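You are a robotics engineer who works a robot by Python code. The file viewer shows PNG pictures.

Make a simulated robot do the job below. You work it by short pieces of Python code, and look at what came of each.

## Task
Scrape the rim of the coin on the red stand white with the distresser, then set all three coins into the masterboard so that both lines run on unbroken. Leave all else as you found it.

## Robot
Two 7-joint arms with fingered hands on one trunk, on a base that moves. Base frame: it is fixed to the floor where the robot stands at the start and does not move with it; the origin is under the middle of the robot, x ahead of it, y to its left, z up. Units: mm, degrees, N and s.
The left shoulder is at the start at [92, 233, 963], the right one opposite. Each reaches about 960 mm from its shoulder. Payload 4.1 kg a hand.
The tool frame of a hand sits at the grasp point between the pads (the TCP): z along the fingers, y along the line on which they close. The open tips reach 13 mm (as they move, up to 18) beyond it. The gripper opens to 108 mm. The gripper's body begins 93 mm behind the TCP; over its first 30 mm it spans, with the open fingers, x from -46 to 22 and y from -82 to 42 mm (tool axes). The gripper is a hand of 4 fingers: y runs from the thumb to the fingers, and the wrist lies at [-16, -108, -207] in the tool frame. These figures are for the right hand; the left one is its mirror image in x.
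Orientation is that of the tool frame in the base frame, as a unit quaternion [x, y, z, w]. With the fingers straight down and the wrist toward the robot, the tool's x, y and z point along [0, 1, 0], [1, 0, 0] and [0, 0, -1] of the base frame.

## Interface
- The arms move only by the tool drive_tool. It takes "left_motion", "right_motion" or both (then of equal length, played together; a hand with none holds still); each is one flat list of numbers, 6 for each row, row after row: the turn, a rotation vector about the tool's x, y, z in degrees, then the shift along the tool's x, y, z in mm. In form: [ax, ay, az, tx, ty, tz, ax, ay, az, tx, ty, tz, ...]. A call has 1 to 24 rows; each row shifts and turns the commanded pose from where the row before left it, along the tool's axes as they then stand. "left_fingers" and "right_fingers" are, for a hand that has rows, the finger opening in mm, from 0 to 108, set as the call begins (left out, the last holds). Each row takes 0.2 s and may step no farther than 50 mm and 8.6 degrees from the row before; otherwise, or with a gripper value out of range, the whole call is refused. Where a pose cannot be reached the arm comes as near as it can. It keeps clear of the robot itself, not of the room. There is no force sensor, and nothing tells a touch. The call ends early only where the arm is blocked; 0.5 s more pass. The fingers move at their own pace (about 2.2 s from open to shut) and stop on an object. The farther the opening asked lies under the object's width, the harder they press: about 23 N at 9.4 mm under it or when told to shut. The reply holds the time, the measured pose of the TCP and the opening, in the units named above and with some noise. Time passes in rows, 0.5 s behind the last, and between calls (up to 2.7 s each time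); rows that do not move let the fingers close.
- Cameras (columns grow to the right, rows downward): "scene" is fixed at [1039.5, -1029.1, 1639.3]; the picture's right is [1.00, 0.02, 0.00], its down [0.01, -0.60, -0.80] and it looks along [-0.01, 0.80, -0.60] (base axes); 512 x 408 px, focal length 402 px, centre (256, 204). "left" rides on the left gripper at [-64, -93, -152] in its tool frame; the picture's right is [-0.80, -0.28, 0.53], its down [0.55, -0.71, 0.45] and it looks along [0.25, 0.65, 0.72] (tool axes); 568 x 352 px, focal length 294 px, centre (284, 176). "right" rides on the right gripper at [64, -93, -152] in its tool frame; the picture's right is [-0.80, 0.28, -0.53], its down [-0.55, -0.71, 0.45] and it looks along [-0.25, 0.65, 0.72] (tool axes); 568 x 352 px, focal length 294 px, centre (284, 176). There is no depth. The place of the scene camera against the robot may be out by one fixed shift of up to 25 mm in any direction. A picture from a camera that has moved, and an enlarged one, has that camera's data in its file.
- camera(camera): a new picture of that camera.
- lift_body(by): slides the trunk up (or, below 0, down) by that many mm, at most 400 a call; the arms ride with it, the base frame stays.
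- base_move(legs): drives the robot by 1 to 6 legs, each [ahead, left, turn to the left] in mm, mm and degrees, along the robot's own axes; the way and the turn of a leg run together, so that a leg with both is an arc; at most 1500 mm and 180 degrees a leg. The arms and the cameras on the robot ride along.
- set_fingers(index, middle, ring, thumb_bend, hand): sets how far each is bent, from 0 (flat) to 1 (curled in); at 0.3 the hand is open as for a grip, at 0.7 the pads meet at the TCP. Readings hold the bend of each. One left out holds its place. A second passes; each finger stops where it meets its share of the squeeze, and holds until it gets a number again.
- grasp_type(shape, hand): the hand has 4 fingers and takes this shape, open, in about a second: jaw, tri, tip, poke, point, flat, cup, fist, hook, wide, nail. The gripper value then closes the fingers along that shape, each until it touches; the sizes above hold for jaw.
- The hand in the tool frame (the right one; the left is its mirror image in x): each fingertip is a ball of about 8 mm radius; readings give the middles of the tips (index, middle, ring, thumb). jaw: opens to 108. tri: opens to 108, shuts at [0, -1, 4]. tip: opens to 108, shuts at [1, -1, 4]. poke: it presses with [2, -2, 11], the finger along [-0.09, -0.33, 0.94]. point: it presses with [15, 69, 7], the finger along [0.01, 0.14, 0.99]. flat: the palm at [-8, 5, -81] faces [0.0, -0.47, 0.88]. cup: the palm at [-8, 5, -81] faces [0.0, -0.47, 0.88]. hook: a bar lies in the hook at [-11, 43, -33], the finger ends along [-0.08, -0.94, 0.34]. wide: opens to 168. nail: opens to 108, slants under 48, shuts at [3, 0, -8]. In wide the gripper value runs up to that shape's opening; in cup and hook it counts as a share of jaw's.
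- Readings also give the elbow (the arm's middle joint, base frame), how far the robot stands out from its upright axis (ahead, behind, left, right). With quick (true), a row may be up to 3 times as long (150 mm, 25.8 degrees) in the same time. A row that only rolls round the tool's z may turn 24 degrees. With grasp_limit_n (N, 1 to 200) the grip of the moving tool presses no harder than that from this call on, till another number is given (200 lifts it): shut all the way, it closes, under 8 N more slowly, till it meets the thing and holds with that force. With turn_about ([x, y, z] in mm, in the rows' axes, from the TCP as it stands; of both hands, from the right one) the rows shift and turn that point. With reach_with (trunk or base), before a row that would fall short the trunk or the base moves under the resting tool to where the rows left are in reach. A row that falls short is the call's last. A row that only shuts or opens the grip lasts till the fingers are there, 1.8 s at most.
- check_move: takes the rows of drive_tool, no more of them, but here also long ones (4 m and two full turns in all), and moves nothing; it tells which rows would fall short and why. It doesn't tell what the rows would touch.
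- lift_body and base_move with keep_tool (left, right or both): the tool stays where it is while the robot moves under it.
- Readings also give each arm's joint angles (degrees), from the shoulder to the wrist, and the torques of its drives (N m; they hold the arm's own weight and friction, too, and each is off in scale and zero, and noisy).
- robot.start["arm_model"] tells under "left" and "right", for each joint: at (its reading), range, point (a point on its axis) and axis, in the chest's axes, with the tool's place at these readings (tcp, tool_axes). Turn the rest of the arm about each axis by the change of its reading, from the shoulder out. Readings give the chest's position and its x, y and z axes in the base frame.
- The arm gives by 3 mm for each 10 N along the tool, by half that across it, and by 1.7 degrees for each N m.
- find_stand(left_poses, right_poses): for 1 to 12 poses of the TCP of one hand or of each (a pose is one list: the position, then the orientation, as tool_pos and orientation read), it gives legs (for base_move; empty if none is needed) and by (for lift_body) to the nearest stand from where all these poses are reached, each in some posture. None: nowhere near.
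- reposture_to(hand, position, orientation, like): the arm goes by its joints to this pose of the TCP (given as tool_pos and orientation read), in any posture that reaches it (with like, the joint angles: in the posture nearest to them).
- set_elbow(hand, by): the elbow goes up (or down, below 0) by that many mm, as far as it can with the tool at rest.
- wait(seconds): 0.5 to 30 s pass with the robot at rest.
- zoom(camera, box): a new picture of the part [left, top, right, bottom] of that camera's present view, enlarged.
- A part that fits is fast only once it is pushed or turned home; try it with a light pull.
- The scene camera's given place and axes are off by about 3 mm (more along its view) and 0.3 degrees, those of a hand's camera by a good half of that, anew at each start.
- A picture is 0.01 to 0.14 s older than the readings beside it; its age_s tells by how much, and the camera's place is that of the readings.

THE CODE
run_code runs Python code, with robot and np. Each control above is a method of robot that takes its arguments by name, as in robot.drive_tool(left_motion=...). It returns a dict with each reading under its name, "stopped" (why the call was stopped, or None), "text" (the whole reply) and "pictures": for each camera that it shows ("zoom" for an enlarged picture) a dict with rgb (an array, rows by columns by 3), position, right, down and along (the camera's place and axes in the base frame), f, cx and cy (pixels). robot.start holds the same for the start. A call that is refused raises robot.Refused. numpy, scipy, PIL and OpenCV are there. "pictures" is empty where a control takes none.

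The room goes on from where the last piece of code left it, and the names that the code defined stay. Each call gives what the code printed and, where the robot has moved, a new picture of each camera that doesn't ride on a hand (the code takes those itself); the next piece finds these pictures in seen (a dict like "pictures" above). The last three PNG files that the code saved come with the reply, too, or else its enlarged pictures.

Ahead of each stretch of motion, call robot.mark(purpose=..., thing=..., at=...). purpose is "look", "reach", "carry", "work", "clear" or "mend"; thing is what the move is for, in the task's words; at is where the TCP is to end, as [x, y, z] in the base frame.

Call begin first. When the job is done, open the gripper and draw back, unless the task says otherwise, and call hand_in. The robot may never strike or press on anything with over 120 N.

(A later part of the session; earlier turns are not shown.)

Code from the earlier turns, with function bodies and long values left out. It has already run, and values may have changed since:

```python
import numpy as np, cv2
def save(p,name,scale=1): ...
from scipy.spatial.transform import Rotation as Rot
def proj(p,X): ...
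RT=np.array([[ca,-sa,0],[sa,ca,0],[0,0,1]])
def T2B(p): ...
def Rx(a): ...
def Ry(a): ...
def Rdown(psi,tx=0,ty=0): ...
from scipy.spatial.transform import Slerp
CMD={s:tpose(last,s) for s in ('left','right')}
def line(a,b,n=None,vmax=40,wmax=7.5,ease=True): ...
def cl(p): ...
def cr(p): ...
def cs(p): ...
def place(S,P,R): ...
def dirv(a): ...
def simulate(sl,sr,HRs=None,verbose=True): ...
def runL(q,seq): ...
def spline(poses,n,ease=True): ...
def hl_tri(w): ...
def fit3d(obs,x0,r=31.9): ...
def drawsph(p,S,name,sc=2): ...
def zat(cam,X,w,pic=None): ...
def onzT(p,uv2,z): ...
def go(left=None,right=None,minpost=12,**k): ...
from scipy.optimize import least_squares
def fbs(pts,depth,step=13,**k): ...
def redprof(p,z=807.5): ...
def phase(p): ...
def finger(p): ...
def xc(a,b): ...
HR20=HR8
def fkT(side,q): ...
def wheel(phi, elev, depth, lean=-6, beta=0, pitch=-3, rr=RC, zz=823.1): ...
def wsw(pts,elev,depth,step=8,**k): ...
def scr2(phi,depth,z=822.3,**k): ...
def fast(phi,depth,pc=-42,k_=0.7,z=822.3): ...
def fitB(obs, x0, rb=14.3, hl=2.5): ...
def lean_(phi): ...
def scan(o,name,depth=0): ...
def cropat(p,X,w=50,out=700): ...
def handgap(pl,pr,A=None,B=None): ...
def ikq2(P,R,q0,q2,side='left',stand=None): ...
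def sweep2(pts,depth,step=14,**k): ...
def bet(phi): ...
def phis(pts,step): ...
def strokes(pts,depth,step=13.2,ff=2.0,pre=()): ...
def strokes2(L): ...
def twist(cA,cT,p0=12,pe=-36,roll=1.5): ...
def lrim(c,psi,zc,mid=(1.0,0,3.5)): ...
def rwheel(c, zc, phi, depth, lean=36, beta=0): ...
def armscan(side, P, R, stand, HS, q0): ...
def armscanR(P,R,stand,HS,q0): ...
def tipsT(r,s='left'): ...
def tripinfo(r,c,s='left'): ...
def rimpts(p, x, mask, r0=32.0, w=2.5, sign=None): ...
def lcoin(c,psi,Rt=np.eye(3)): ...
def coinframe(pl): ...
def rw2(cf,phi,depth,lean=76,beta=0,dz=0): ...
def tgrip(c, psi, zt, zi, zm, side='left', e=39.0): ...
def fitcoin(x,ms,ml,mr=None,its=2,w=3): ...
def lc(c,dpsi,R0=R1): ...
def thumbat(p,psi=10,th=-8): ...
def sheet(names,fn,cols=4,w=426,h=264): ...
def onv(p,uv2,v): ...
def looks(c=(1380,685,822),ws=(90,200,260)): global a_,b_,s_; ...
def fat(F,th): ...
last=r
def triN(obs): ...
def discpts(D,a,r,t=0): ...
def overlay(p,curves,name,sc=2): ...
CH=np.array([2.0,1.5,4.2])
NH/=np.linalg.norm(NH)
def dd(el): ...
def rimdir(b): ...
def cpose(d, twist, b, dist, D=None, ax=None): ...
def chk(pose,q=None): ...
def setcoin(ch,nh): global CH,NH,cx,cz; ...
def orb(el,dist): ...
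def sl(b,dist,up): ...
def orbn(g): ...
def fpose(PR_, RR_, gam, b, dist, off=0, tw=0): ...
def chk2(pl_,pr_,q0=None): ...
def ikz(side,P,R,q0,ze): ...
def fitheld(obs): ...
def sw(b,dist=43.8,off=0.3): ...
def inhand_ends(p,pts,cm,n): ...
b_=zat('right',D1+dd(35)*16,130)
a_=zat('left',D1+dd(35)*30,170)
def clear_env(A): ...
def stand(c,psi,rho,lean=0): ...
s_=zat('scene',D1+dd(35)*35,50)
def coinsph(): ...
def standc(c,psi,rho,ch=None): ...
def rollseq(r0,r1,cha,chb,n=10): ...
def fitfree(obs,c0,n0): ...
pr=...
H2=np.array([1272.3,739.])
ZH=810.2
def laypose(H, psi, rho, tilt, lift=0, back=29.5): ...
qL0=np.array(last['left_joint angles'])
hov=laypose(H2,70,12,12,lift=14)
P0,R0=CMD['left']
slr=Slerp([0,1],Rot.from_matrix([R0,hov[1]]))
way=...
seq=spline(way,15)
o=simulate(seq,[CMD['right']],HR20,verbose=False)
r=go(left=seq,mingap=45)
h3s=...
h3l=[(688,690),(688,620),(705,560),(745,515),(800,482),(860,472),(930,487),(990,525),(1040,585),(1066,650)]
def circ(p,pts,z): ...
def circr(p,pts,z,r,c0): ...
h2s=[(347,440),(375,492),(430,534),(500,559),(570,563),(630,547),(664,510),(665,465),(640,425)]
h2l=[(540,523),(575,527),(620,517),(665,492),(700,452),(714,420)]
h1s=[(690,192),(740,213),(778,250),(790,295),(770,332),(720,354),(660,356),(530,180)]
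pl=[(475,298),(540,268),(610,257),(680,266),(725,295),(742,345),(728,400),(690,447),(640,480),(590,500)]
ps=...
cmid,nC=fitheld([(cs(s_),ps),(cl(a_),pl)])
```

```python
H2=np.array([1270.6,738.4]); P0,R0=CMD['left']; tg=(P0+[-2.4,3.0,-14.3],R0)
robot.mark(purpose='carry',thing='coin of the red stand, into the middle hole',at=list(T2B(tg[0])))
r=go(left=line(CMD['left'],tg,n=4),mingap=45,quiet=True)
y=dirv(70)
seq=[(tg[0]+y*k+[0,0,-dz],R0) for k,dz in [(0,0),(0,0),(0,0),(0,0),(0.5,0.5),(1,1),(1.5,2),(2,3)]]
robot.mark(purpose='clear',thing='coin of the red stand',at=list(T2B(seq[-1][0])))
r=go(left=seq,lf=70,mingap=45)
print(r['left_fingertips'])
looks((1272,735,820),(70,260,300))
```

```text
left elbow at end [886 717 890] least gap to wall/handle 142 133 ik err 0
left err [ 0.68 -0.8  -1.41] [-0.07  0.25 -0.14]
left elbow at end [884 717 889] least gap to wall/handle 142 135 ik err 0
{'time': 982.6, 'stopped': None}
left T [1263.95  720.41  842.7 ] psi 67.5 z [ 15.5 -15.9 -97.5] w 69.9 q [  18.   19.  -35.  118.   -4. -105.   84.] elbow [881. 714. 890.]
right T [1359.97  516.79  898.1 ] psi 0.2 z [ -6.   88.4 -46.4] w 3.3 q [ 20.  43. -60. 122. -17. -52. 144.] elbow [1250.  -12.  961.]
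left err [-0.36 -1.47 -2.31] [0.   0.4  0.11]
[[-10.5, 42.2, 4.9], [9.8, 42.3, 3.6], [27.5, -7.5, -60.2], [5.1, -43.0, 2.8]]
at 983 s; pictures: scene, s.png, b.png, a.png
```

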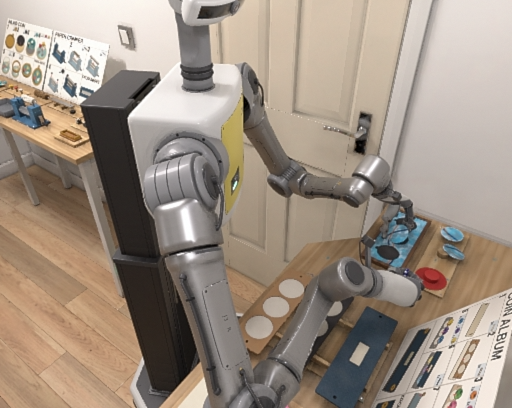

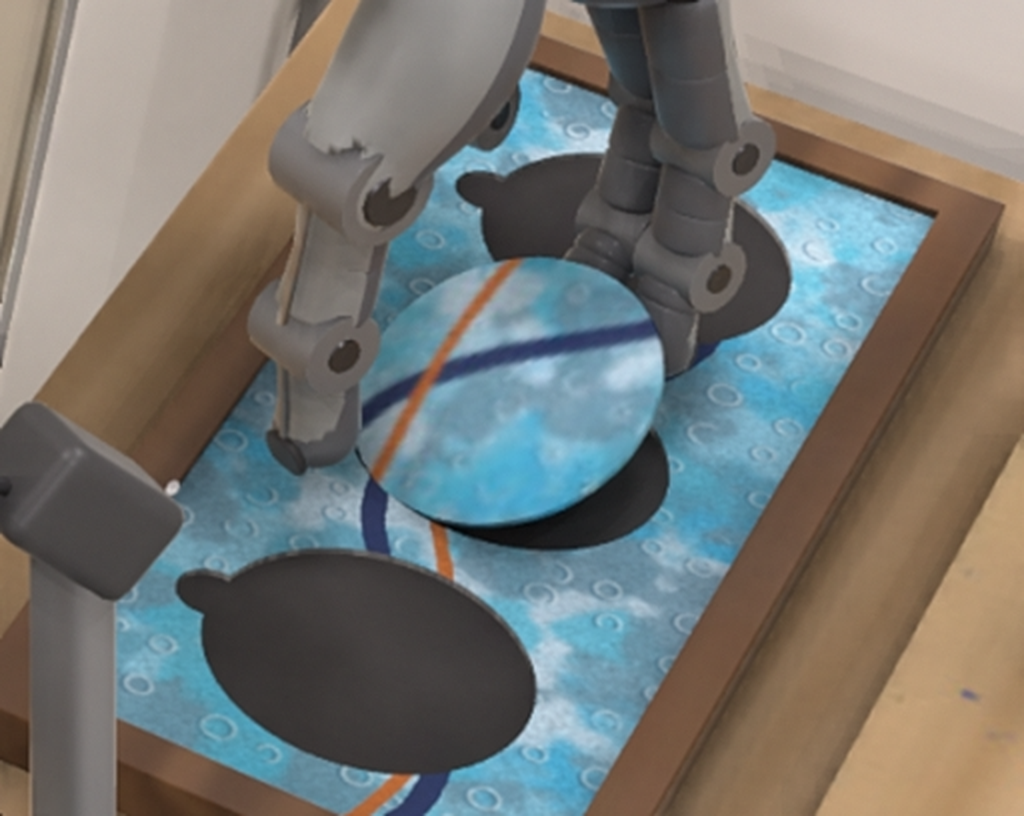

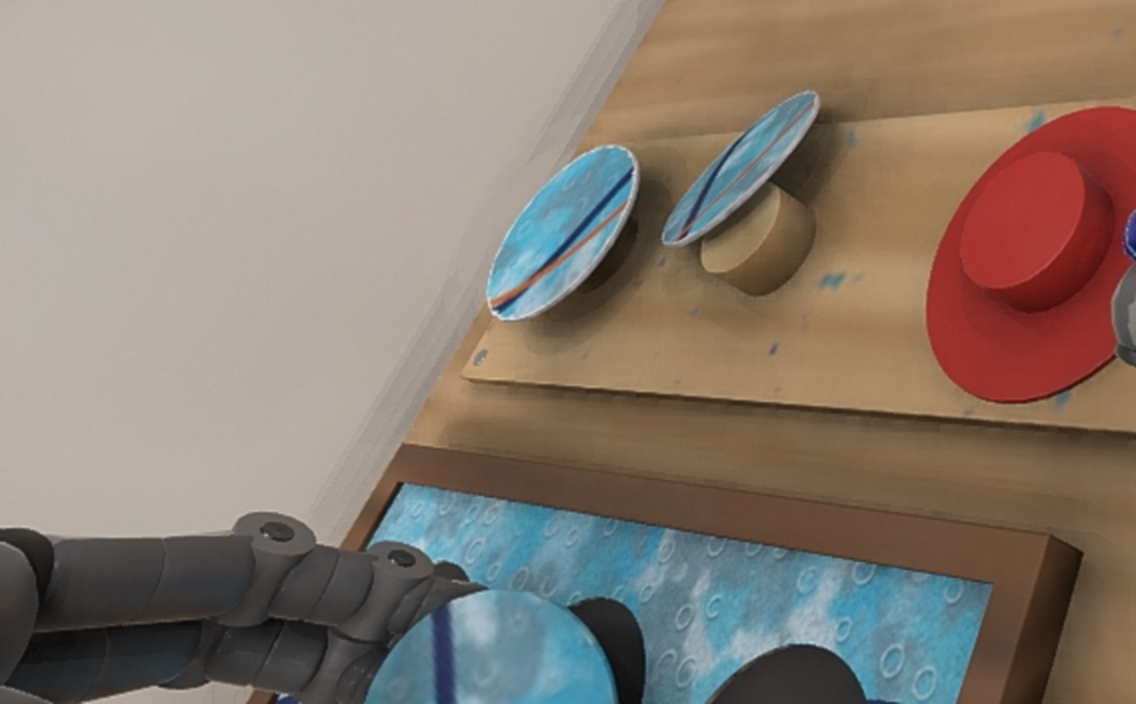

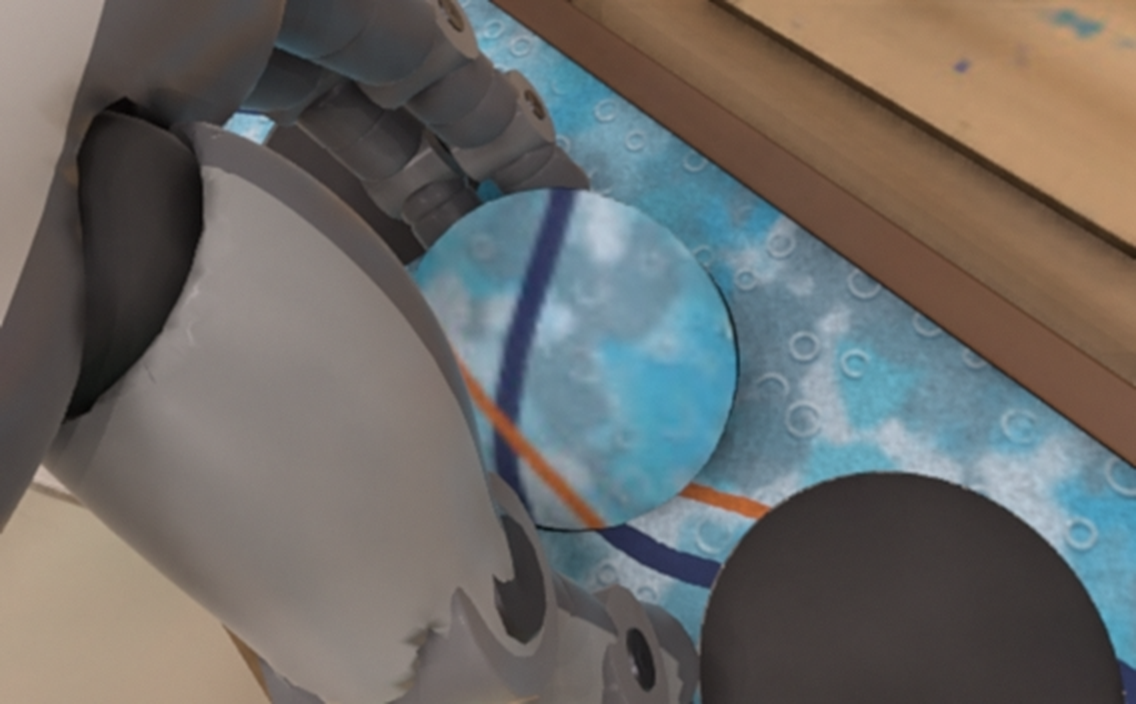

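```python
P0,R0=CMD['left']
seq=[(P0+y*k+[0,0,-dz],R0) for k,dz in [(0,3),(0.5,7),(1,10),(2,12),(4,13),(7,13.5)]]
r=go(left=seq,lf=100,mingap=45)
print(r['left_fingertips']); print(tipsT(r,'left').round(1))
looks((1272,735,815),(70,260,300))
```

```text
left elbow at end [879 718 888] least gap to wall/handle 141 134 ik err 0
{'time': 984.1, 'stopped': None}
left T [1267.88  726.87  831.2 ] psi 67.2 z [ 15.9 -15.7 -97.5] w 98.3 q [  18.   20.  -35.  116.   -4. -102.   84.] elbow [878. 721. 890.]
right T [1359.89  516.73  898.  ] psi 0.2 z [ -6.   88.4 -46.4] w 3.3 q [ 20.  43. -60. 122. -17. -52. 144.] elbow [1250.  -12.  961.]
left err [ 1.18 -1.58 -0.31] [ 0.16  0.16 -0.12]
[[-10.3, 58.3, 4.6], [8.7, 56.0, 4.0], [27.5, -7.5, -60.2], [7.1, -56.7, 1.9]]
[[1300.4  776.   823.9]
 [1282.2  780.9  820.7]
 [1230.4  739.4  884.8]
 [1239.9  677.   832.7]]
at 984 s; pictures: scene, s.png, b.png, a.png
```

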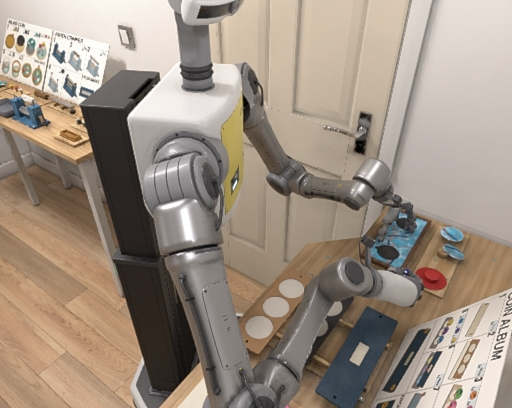

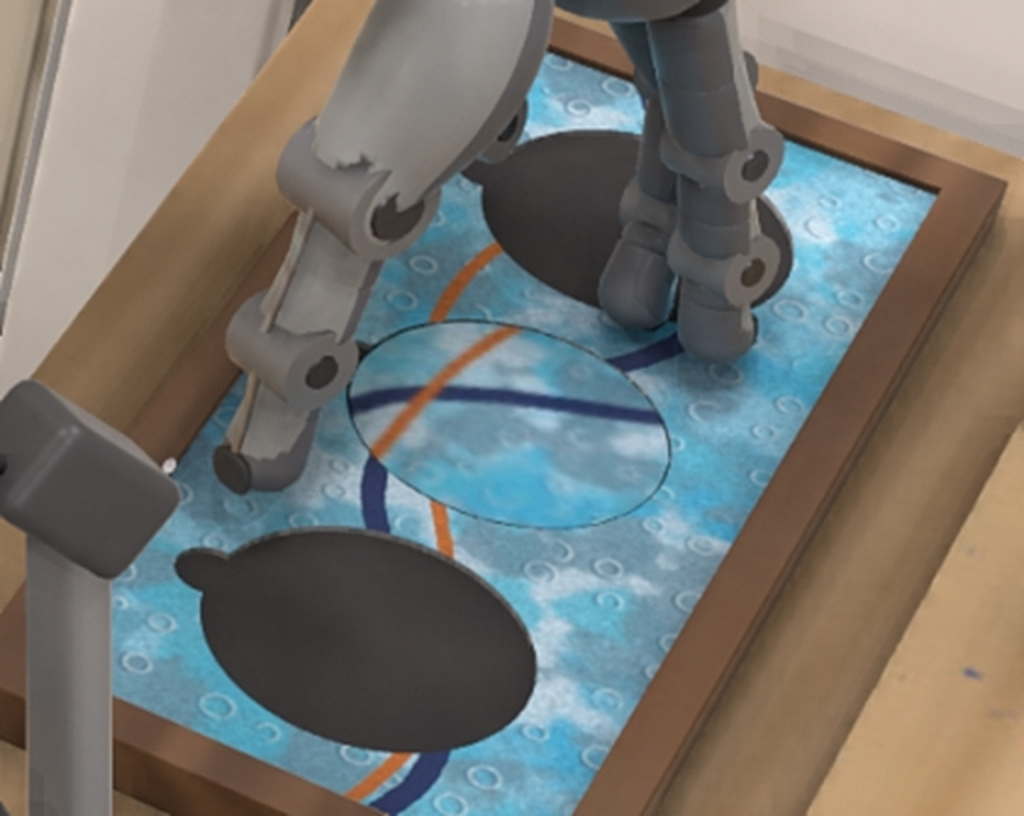

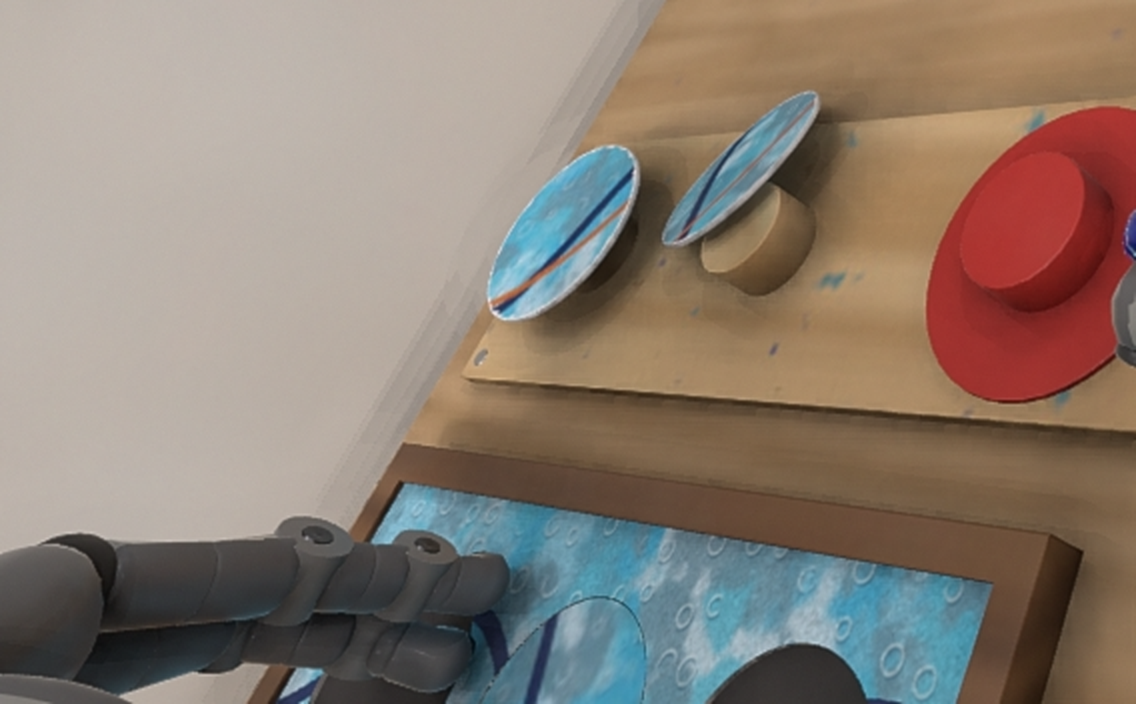

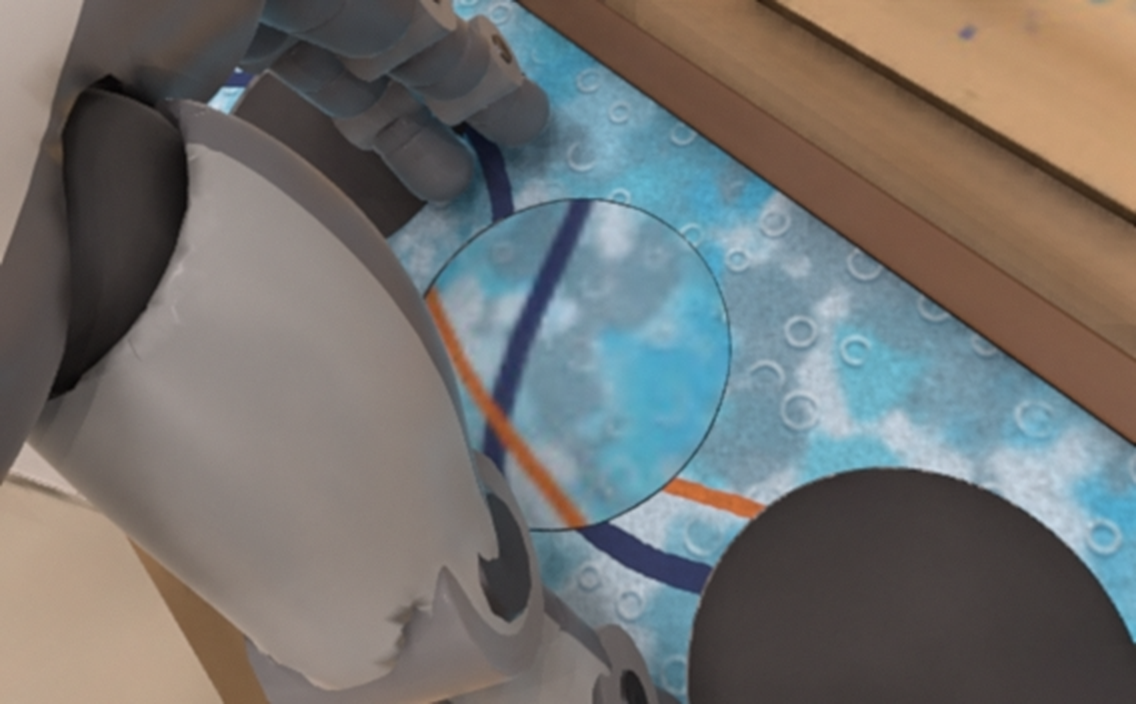

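```python
ZB=810.8
def holefit(p,c0,z=ZB,w=2.5):
    # centre of the dark seam round a seated coin
    c=np.array(c0,float)
    for it in range(3):
        th=np.radians(np.arange(0,360,3)); rs=np.arange(32.3-w,32.3+w,0.05)
        X=np.stack([c[0]+np.outer(np.cos(th),rs),c[1]+np.outer(np.sin(th),rs),np.full((len(th),len(rs)),z)],-1)
        uv=proj(p,X.reshape(-1,3)@RT.T).reshape(len(th),len(rs),2).astype(np.float32)
        g=cv2.remap(p['rgb'].astype(np.float32).sum(2),uv[...,0]-0.5,uv[...,1]-0.5,cv2.INTER_LINEAR)
        d=cv2.GaussianBlur(g,(0,0),sigmaX=2,sigmaY=0.1)-cv2.GaussianBlur(g,(0,0),sigmaX=14,sigmaY=0.1); k=d[:,8:-8].argmin(1)+8
        pts=X[np.arange(len(th)),k]; s=least_squares(lambda x:np.linalg.norm(pts[:,:2]-x[:2],axis=1)-x[2],np.r_[c,32.3],loss='cauchy',f_scale=0.2); c=s.x[:2]
    return s.x,int((np.abs(s.fun)<0.4).sum())
def lineends(p,c,r0,r1,rs_at,z=ZB):
    th=np.radians(np.arange(0,360,0.25)); rs=np.linspace(r0,r1,9)
    X=np.stack([c[0]+np.outer(np.cos(th),rs),c[1]+np.outer(np.sin(th),rs),np.full((len(th),len(rs)),z)],-1)
    uv=proj(p,X.reshape(-1,3)@RT.T).reshape(len(th),len(rs),2).astype(np.float32)
    im=cv2.remap(p['rgb'].astype(np.float32),uv[...,0]-0.5,uv[...,1]-0.5,cv2.INTER_LINEAR); R_,G_,B_=im[...,0],im[...,1],im[...,2]
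    out={}
    for name,m in (('orange',(R_>1.35*B_+15)&(R_>1.25*G_)),('blue',(B_>1.25*G_)&(B_>1.15*R_)&(G_<105))):
        from scipy import ndimage
        sh=int(np.argmin(cv2.GaussianBlur(np.r_[m.sum(1),m.sum(1)].astype(np.float32)[:,None],(0,0),30)[200:1640,0]))+200; mm=np.roll(m,-sh,0); lab,n=ndimage.label(mm); res=[]
        for i in range(1,n+1):
            a_,b__=np.nonzero(lab==i)
            if len(a_)<50 or len(set(b__))<8: continue
            cs_=[a_[b__==j].mean() for j in sorted(set(b__))]; pf=np.polyfit(rs[sorted(set(b__))],cs_,1)
            res.append(round(float(((np.polyval(pf,rs_at)+sh)*0.25)%360),1))
        out[name]=sorted(res)
    return out
def match(p,c0,rin=(27.5,30.7)):
    h,n=holefit(p,c0); ci=lineends(p,h,*rin,h[2]); bo=lineends(p,h,h[2]+0.9,h[2]+3.2,h[2]); print('hole',h.round(1),n,'coin',ci,'board',bo); return h,ci,bo
match(cs(s_),H2); match(cl(a_),H2);
```

```text
hole [1271.   737.1   31.9] 111 coin {'orange': [106.5, 233.8], 'blue': [37.9, 206.7]} board {'orange': [137.0, 264.4], 'blue': [68.4, 237.3]}
hole [1271.   738.9   31.8] 87 coin {'orange': [106.6, 233.9], 'blue': [38.2]} board {'orange': [264.2], 'blue': [68.6, 237.2]}
at 984 s; pictures: none, as the robot has not moved
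```

```python
H2=np.array([1271.0,738.6]); SL=hl_tri(26)
def tripod(H,psi,zb,side='left',off=(0.0,0.0)):
    m=1 if side=='left' else -1
    R_=Rdown(psi)@Rx(-1.0)@Ry(0); return np.r_[H[0]+off[0],H[1]+off[1],zb]-R_@np.array([0.3*m,1.0,3.8]),R_
p_=tripod(H2,35,820); print((p_[0]+np.array([[-9,20.5,4.5],[9.5,20.5,3.8],[2,-21,3.3]])@p_[1].T).round(1))
OFFL=(-0.6,1.2)
way=[CMD['left'],tripod(H2+[-1,-5],57,836,off=OFFL),tripod(H2,42,832,off=OFFL),tripod(H2,36,825,off=OFFL)]
seq=spline(way,8)+[tripod(H2,36,821,off=OFFL),tripod(H2,36,818.5,off=OFFL),tripod(H2,36,817.4,off=OFFL)]+[tripod(H2,ps_,817.4,off=OFFL) for ps_ in (39,45,52,59,64,66.5)]
robot.mark(purpose='work',thing='turn the coin in the middle hole till both lines meet',at=list(T2B(seq[-1][0])))
r=go(left=seq,lf=26,mingap=45)
print(r['left_fingertips']); print(tipsT(r,'left').round(1))
looks((1272,738,815),(50,260,260)); match(cs(s_),H2); match(cl(a_),H2);
```

```text
[[1292.3  742.2  819.6]
 [1281.7  757.3  820.3]
 [1252.   727.4  820.1]]
left elbow at end [909 727 901] least gap to wall/handle 72 70 ik err 0
{'time': 988.0, 'stopped': None}
left T [1270.46  738.48  823.5 ] psi 66.2 z [   0.1    1.  -100. ] w 25.4 q [  23.   20.  -41.  109.   -8. -108.   80.] elbow [908. 726. 906.]
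right T [1359.76  516.39  898.2 ] psi 0.2 z [ -5.9  88.4 -46.3] w 3.3 q [ 20.  43. -60. 122. -17. -52. 144.] elbow [1244.  -10.  958.]
left err [ 0.21 -0.23  2.32] [-0.33  0.34 -0.31]
[[-10.4, 20.0, 4.5], [10.4, 20.5, 4.1], [27.2, -7.8, -58.9], [1.2, -20.5, 2.9]]
[[1288.1  752.6  819.2]
 [1269.2  761.5  819.6]
 [1242.4  741.7  882.4]
 [1261.1  720.2  820.4]]
hole [1271.1  736.9   31.9] 66 coin {'orange': [108.7, 237.0], 'blue': [40.8, 210.0]} board {'orange': [264.1], 'blue': [237.2]}
hole [1271.   738.6   32.1] 63 coin {'orange': [108.1], 'blue': []} board {'orange': [264.5], 'blue': [237.7]}
at 988 s; pictures: scene, s.png, b.png, a.png
```

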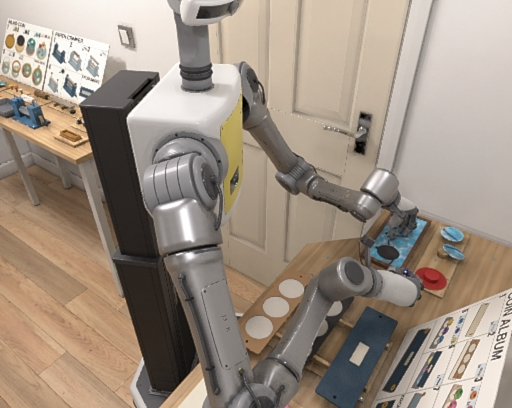

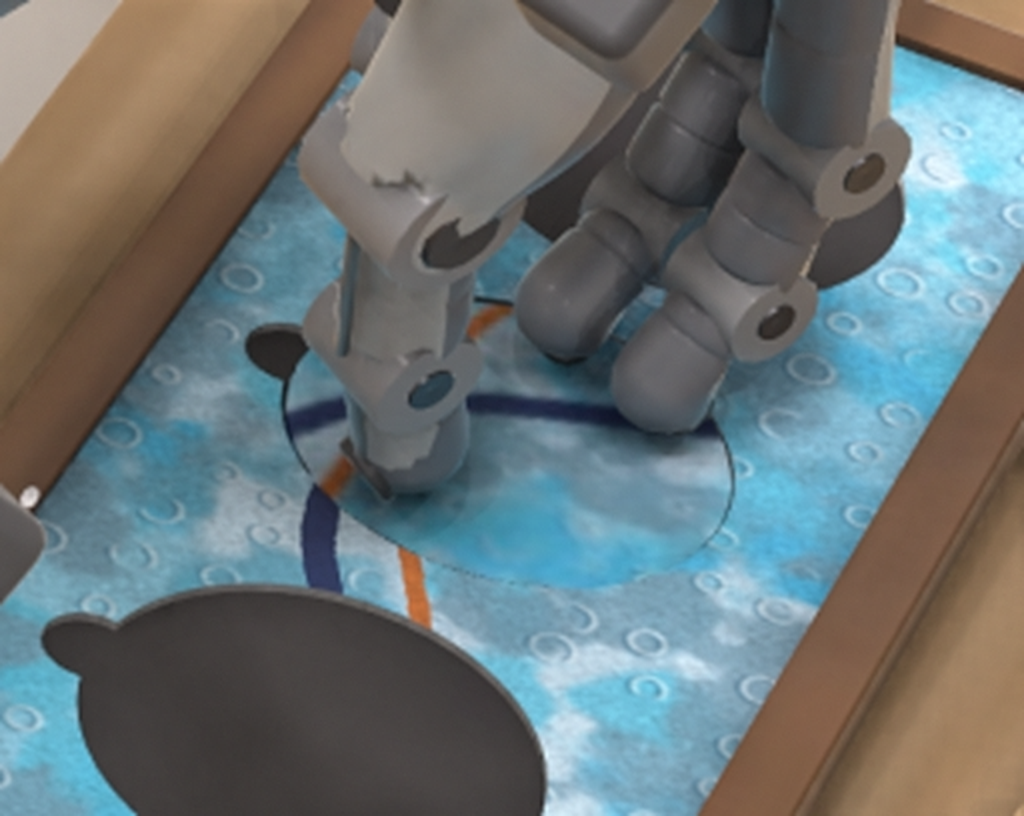

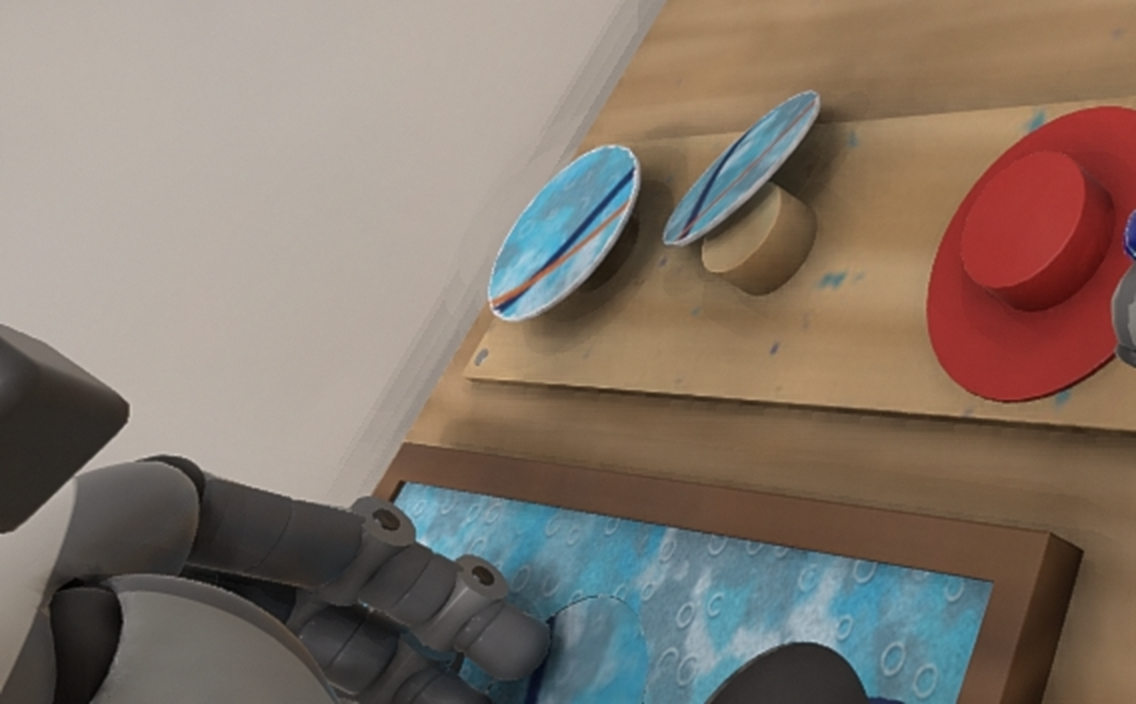

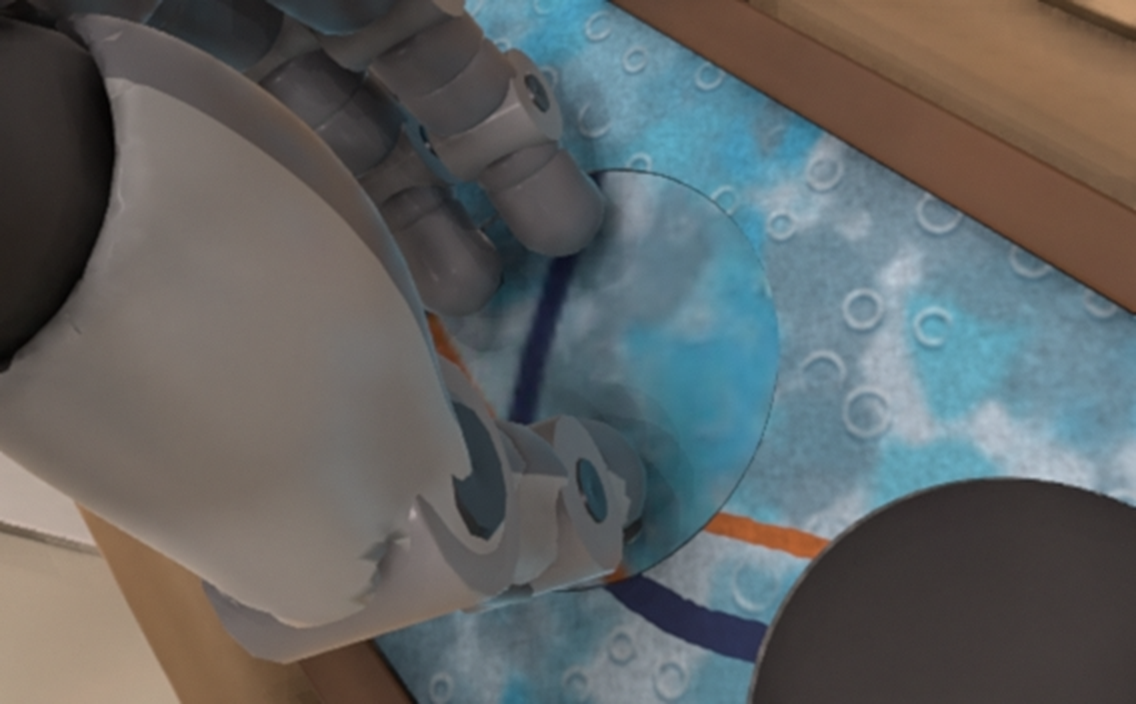

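```python
THW=np.array([7.0,-56.7,2.2])
def dial(H,phi,zb,psi=60,rad=27.0,th=-6):
    R_=Rdown(psi)@Rx(th); return np.r_[np.array(H)+rad*dirv(phi)[:2]+OFFL,zb]-R_@THW,R_
P0,R0=CMD['left']; SL=hl_tri(100)
way=[(P0+[0,0,9],R0),dial(H2,222,830),dial(H2,225,824)]
seq=[(P0+[0,0,4],R0),way[0]]+spline(way,7)+[dial(H2,225,821),dial(H2,225,819.3),dial(H2,225,818.6)]+[dial(H2,p,818.6) for p in (228,233,238,243,248,252)]
print([round(clear_env(place(SL,*p))) for p in seq[::3]])
robot.mark(purpose='work',thing='turn the coin in the middle hole till both lines meet',at=list(T2B(seq[-1][0])))
r=go(left=seq,lf=100,mingap=45)
print(r['left_fingertips']); print(tipsT(r,'left').round(1))
looks((1272,738,815),(50,260,260)); match(cs(s_),H2); match(cl(a_),H2);
```

```text
[-2, 7, 7, -3, -5, -5]
left elbow at end [912 747 913] least gap to wall/handle 105 92 ik err 0
{'time': 992.0, 'stopped': None}
left T [1295.81  758.45  826.2 ] psi 59.7 z [  4.9   8.2 -99.5] w 100.7 q [  25.   23.  -43.  107.   -8. -101.   78.] elbow [911. 749. 912.]
right T [1360.2  516.1  898.8] psi 0.1 z [ -5.8  88.3 -46.6] w 3.3 q [ 20.  43. -60. 122. -17. -52. 143.] elbow [1244.  -10.  958.]
left err [-0.39 -0.81 -0.51] [-0.49  0.21 -0.3 ]
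[[-9.4, 58.3, 5.2], [8.7, 58.2, 4.2], [27.2, -7.8, -58.9], [6.9, -59.5, 2.2]]
[[1333.5  804.2  826.6]
 [1317.7  813.2  827.6]
 [1265.5  760.6  884.1]
 [1260.1  711.   818.3]]
hole [1271.1  736.9   32. ] 87 coin {'orange': [], 'blue': [41.0, 210.9]} board {'orange': [264.2], 'blue': [68.4]}
hole [1271.6  736.4   31.5] 70 coin {'orange': [], 'blue': [41.3]} board {'orange': [264.1], 'blue': [68.9]}
at 992 s; pictures: scene, s.png, b.png, a.png
```

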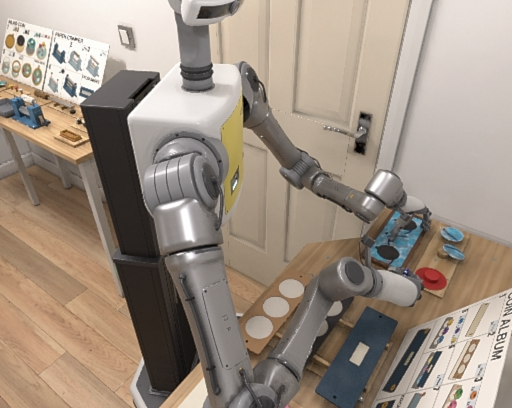

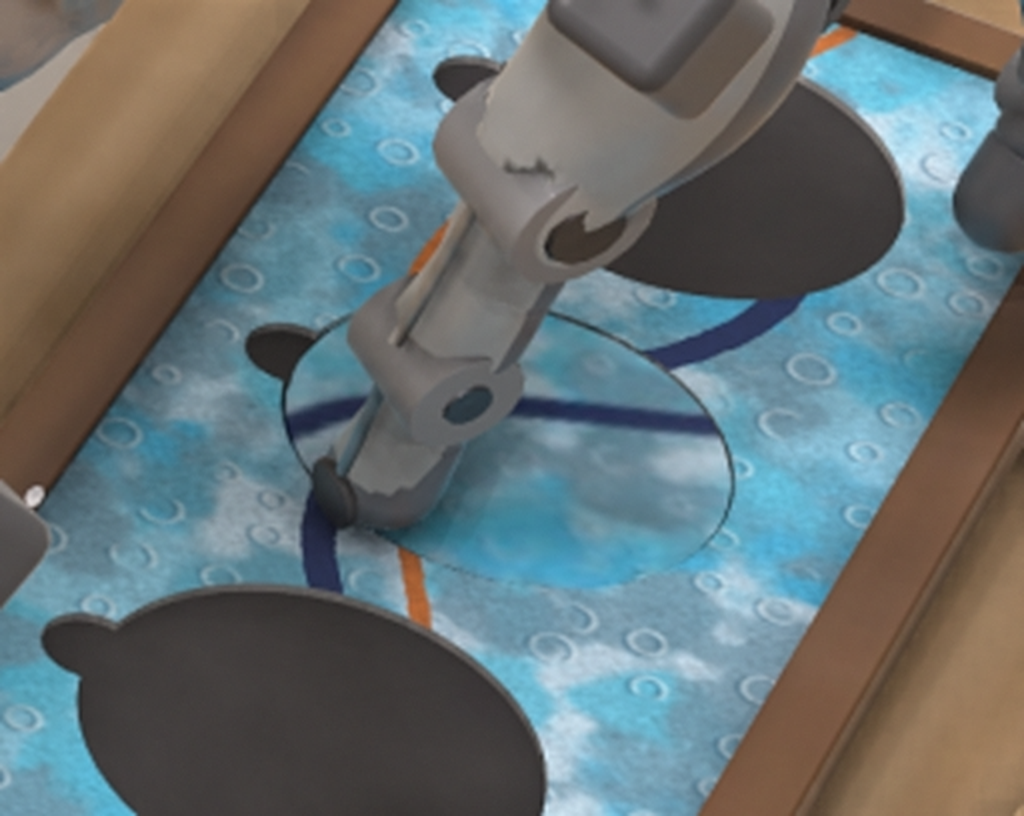

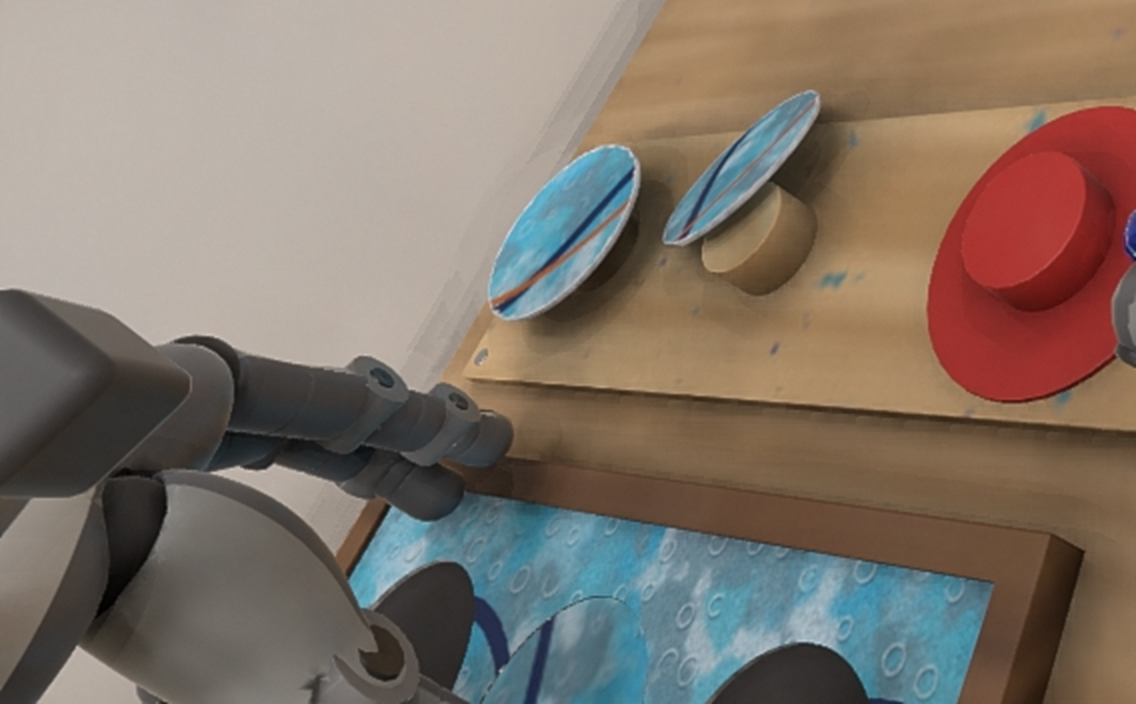

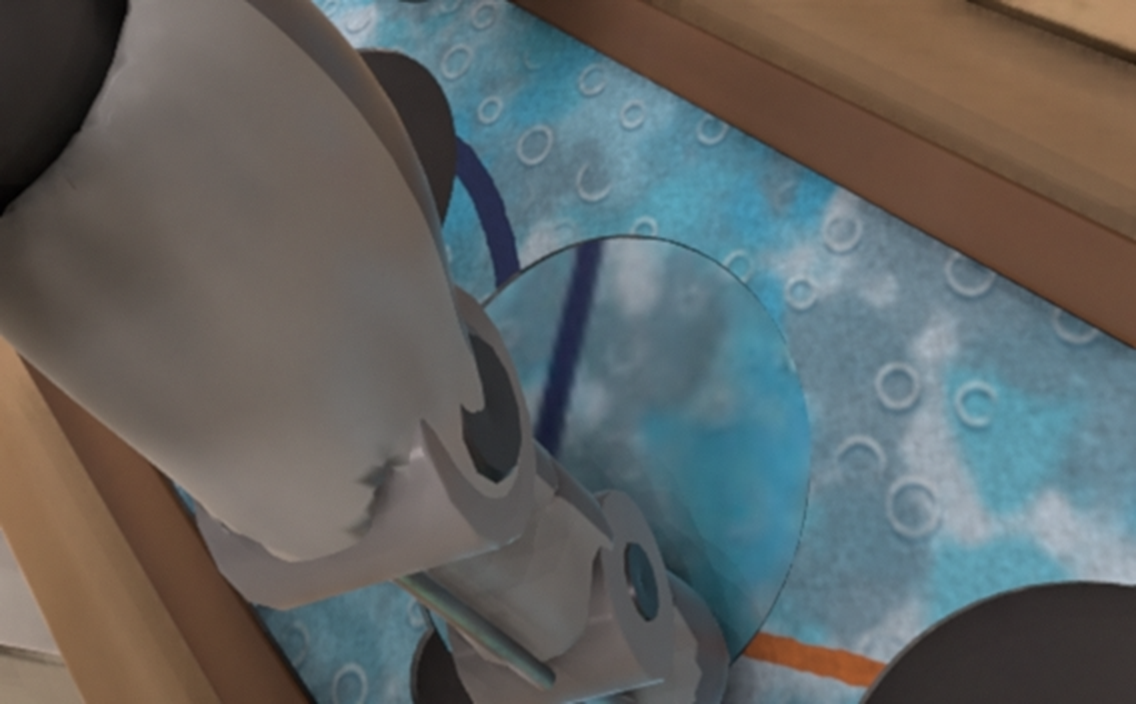

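```python
print(last['left_joint torques'])
for n,ob in [('blue end coin',[(cl(a_),(593,240)),(cr(b_),(546,620)),(cs(s_),(720,429))]),('blue end board',[(cl(a_),(509,278)),(cr(b_),(502,668)),(cs(s_),(662,359))])]:
    X,e=triN(ob); print(n,X.round(1),e); print('  L+R',triN(ob[:2])[0].round(1),'L+S',triN([ob[0],ob[2]])[0].round(1))
z3=zat('scene',[1260,711,816],22); 
T_=tipsT(last,'left'); drawsph(cs(z3),[np.r_[T_[3],8]],'s.png')
z1=zat('left',[1260,711,816],110); drawsph(cl(z1),[np.r_[T_[3],8]],'a.png')
```

```text
[7.32, 3.29, 6.47, 5.37, -0.69, 0.51, 0.25]
blue end coin [1296.2  753.   815.6] [np.float64(0.5), np.float64(0.8), np.float64(1.0)]
  L+R [1295.9  751.6  817.5] L+S [1295.9  756.5  811.6]
blue end board [1284.2  762.3  815.5] [np.float64(0.3), np.float64(0.3), np.float64(0.5)]
  L+R [1284.   761.6  816.3] L+S [1284.1  763.4  814.3]
at 992 s; pictures: s.png, a.png
```

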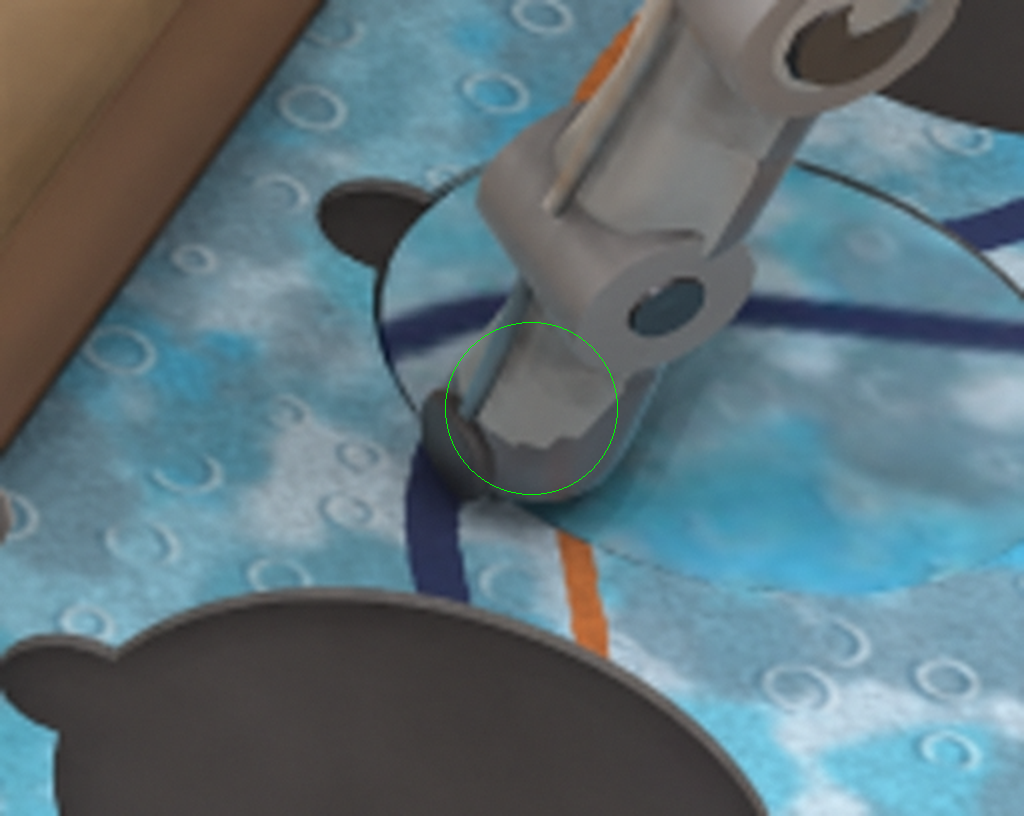

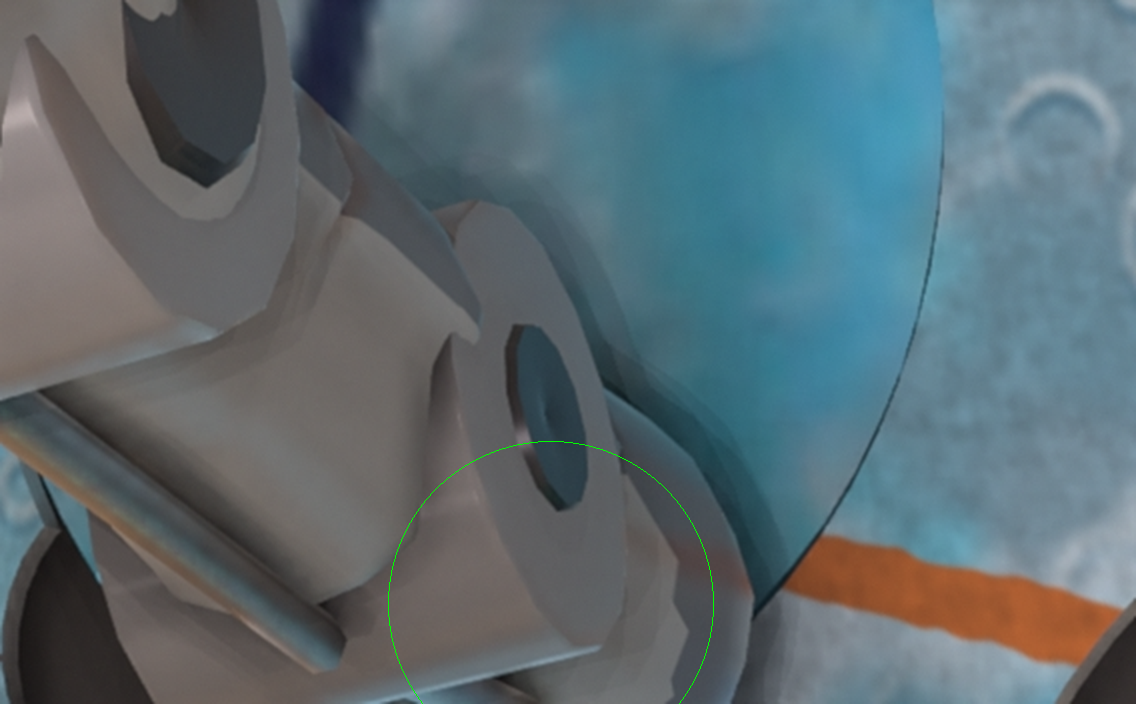

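```python
def seam(p,c0,z=ZB):
    h,n=holefit(p,c0); th=np.radians(np.arange(0,360,1.)); rs=np.arange(h[2]-2,h[2]+2,0.05)
    X=np.stack([h[0]+np.outer(np.cos(th),rs),h[1]+np.outer(np.sin(th),rs),np.full((len(th),len(rs)),z)],-1)
    uv=proj(p,X.reshape(-1,3)@RT.T).reshape(len(th),len(rs),2).astype(np.float32)
    g=cv2.remap(p['rgb'].astype(np.float32).sum(2),uv[...,0]-0.5,uv[...,1]-0.5,cv2.INTER_LINEAR)
    bg=np.linspace(g[:,8:18].mean(1),g[:,-18:-8].mean(1),54).T; w=((1-g[:,13:67]/bg).sum(1)*0.05)
    return np.round([np.median(w[i:i+20]) for i in range(0,360,20)],2)
a_=zat('left',(1272,738,812),200); s_=zat('scene',(1272,738,812),36); print(seam(cl(a_),H2)); print(seam(cs(s_),H2)); save(a_,'c.png',2)
r=go(left=[dial(H2,p,818.2) for p in (249,245,241,239)],mingap=45,quiet=True)
print(r['left_joint torques']); print(tipsT(r,'left').round(1)[3])
a_=zat('left',(1272,738,812),200); s_=zat('scene',(1272,738,812),36); print(seam(cl(a_),H2)); print(seam(cs(s_),H2)); save(a_,'a.png',2); save(s_,'s.png',2)
match(cs(s_),H2); match(cl(a_),H2);
```

```text
code645:6: RuntimeWarning: invalid value encountered in divide
  bg=np.linspace(g[:,8:18].mean(1),g[:,-18:-8].mean(1),54).T; w=((1-g[:,13:67]/bg).sum(1)*0.05)
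[ 0.17  0.27  0.35  0.31  0.   -0.   -0.02  0.01  0.34   nan   nan   nan   nan  0.11  0.06  0.   -0.01  0.07]
[ 0.25  0.35  0.4   0.43  0.62  0.   -0.02  0.05  0.61  0.55  0.55  0.21  0.05  0.08  0.03  0.   -0.    0.09]
left elbow at end [906 750 913] least gap to wall/handle 109 96 ik err 0
left err [ 2.12 -2.78  0.49] [-0.61  0.08  0.1 ]
[6.07, 4.71, 6.32, 4.46, -0.74, -0.42, -0.35]
[1258.1  713.4  818.8]
[ 0.35  0.25  0.17  0.05  0.    0.   -0.03 -0.01 -0.08   nan   nan   nan   nan  0.74  0.75  0.62  0.48  0.43]
[ 0.41  0.33  0.22  0.13  0.17 -0.02 -0.    0.01  0.35  0.45  0.63  0.32  0.46  0.62  0.66  0.64  0.49  0.48]
hole [1270.9  737.4   32. ] 96 coin {'orange': [], 'blue': [41.6, 210.1]} board {'orange': [264.4], 'blue': [67.7]}
hole [1270.1  739.4   32. ] 71 coin {'orange': [], 'blue': [41.7]} board {'orange': [264.8], 'blue': [67.9]}
at 993 s; pictures: scene, c.png, a.png, s.png
```

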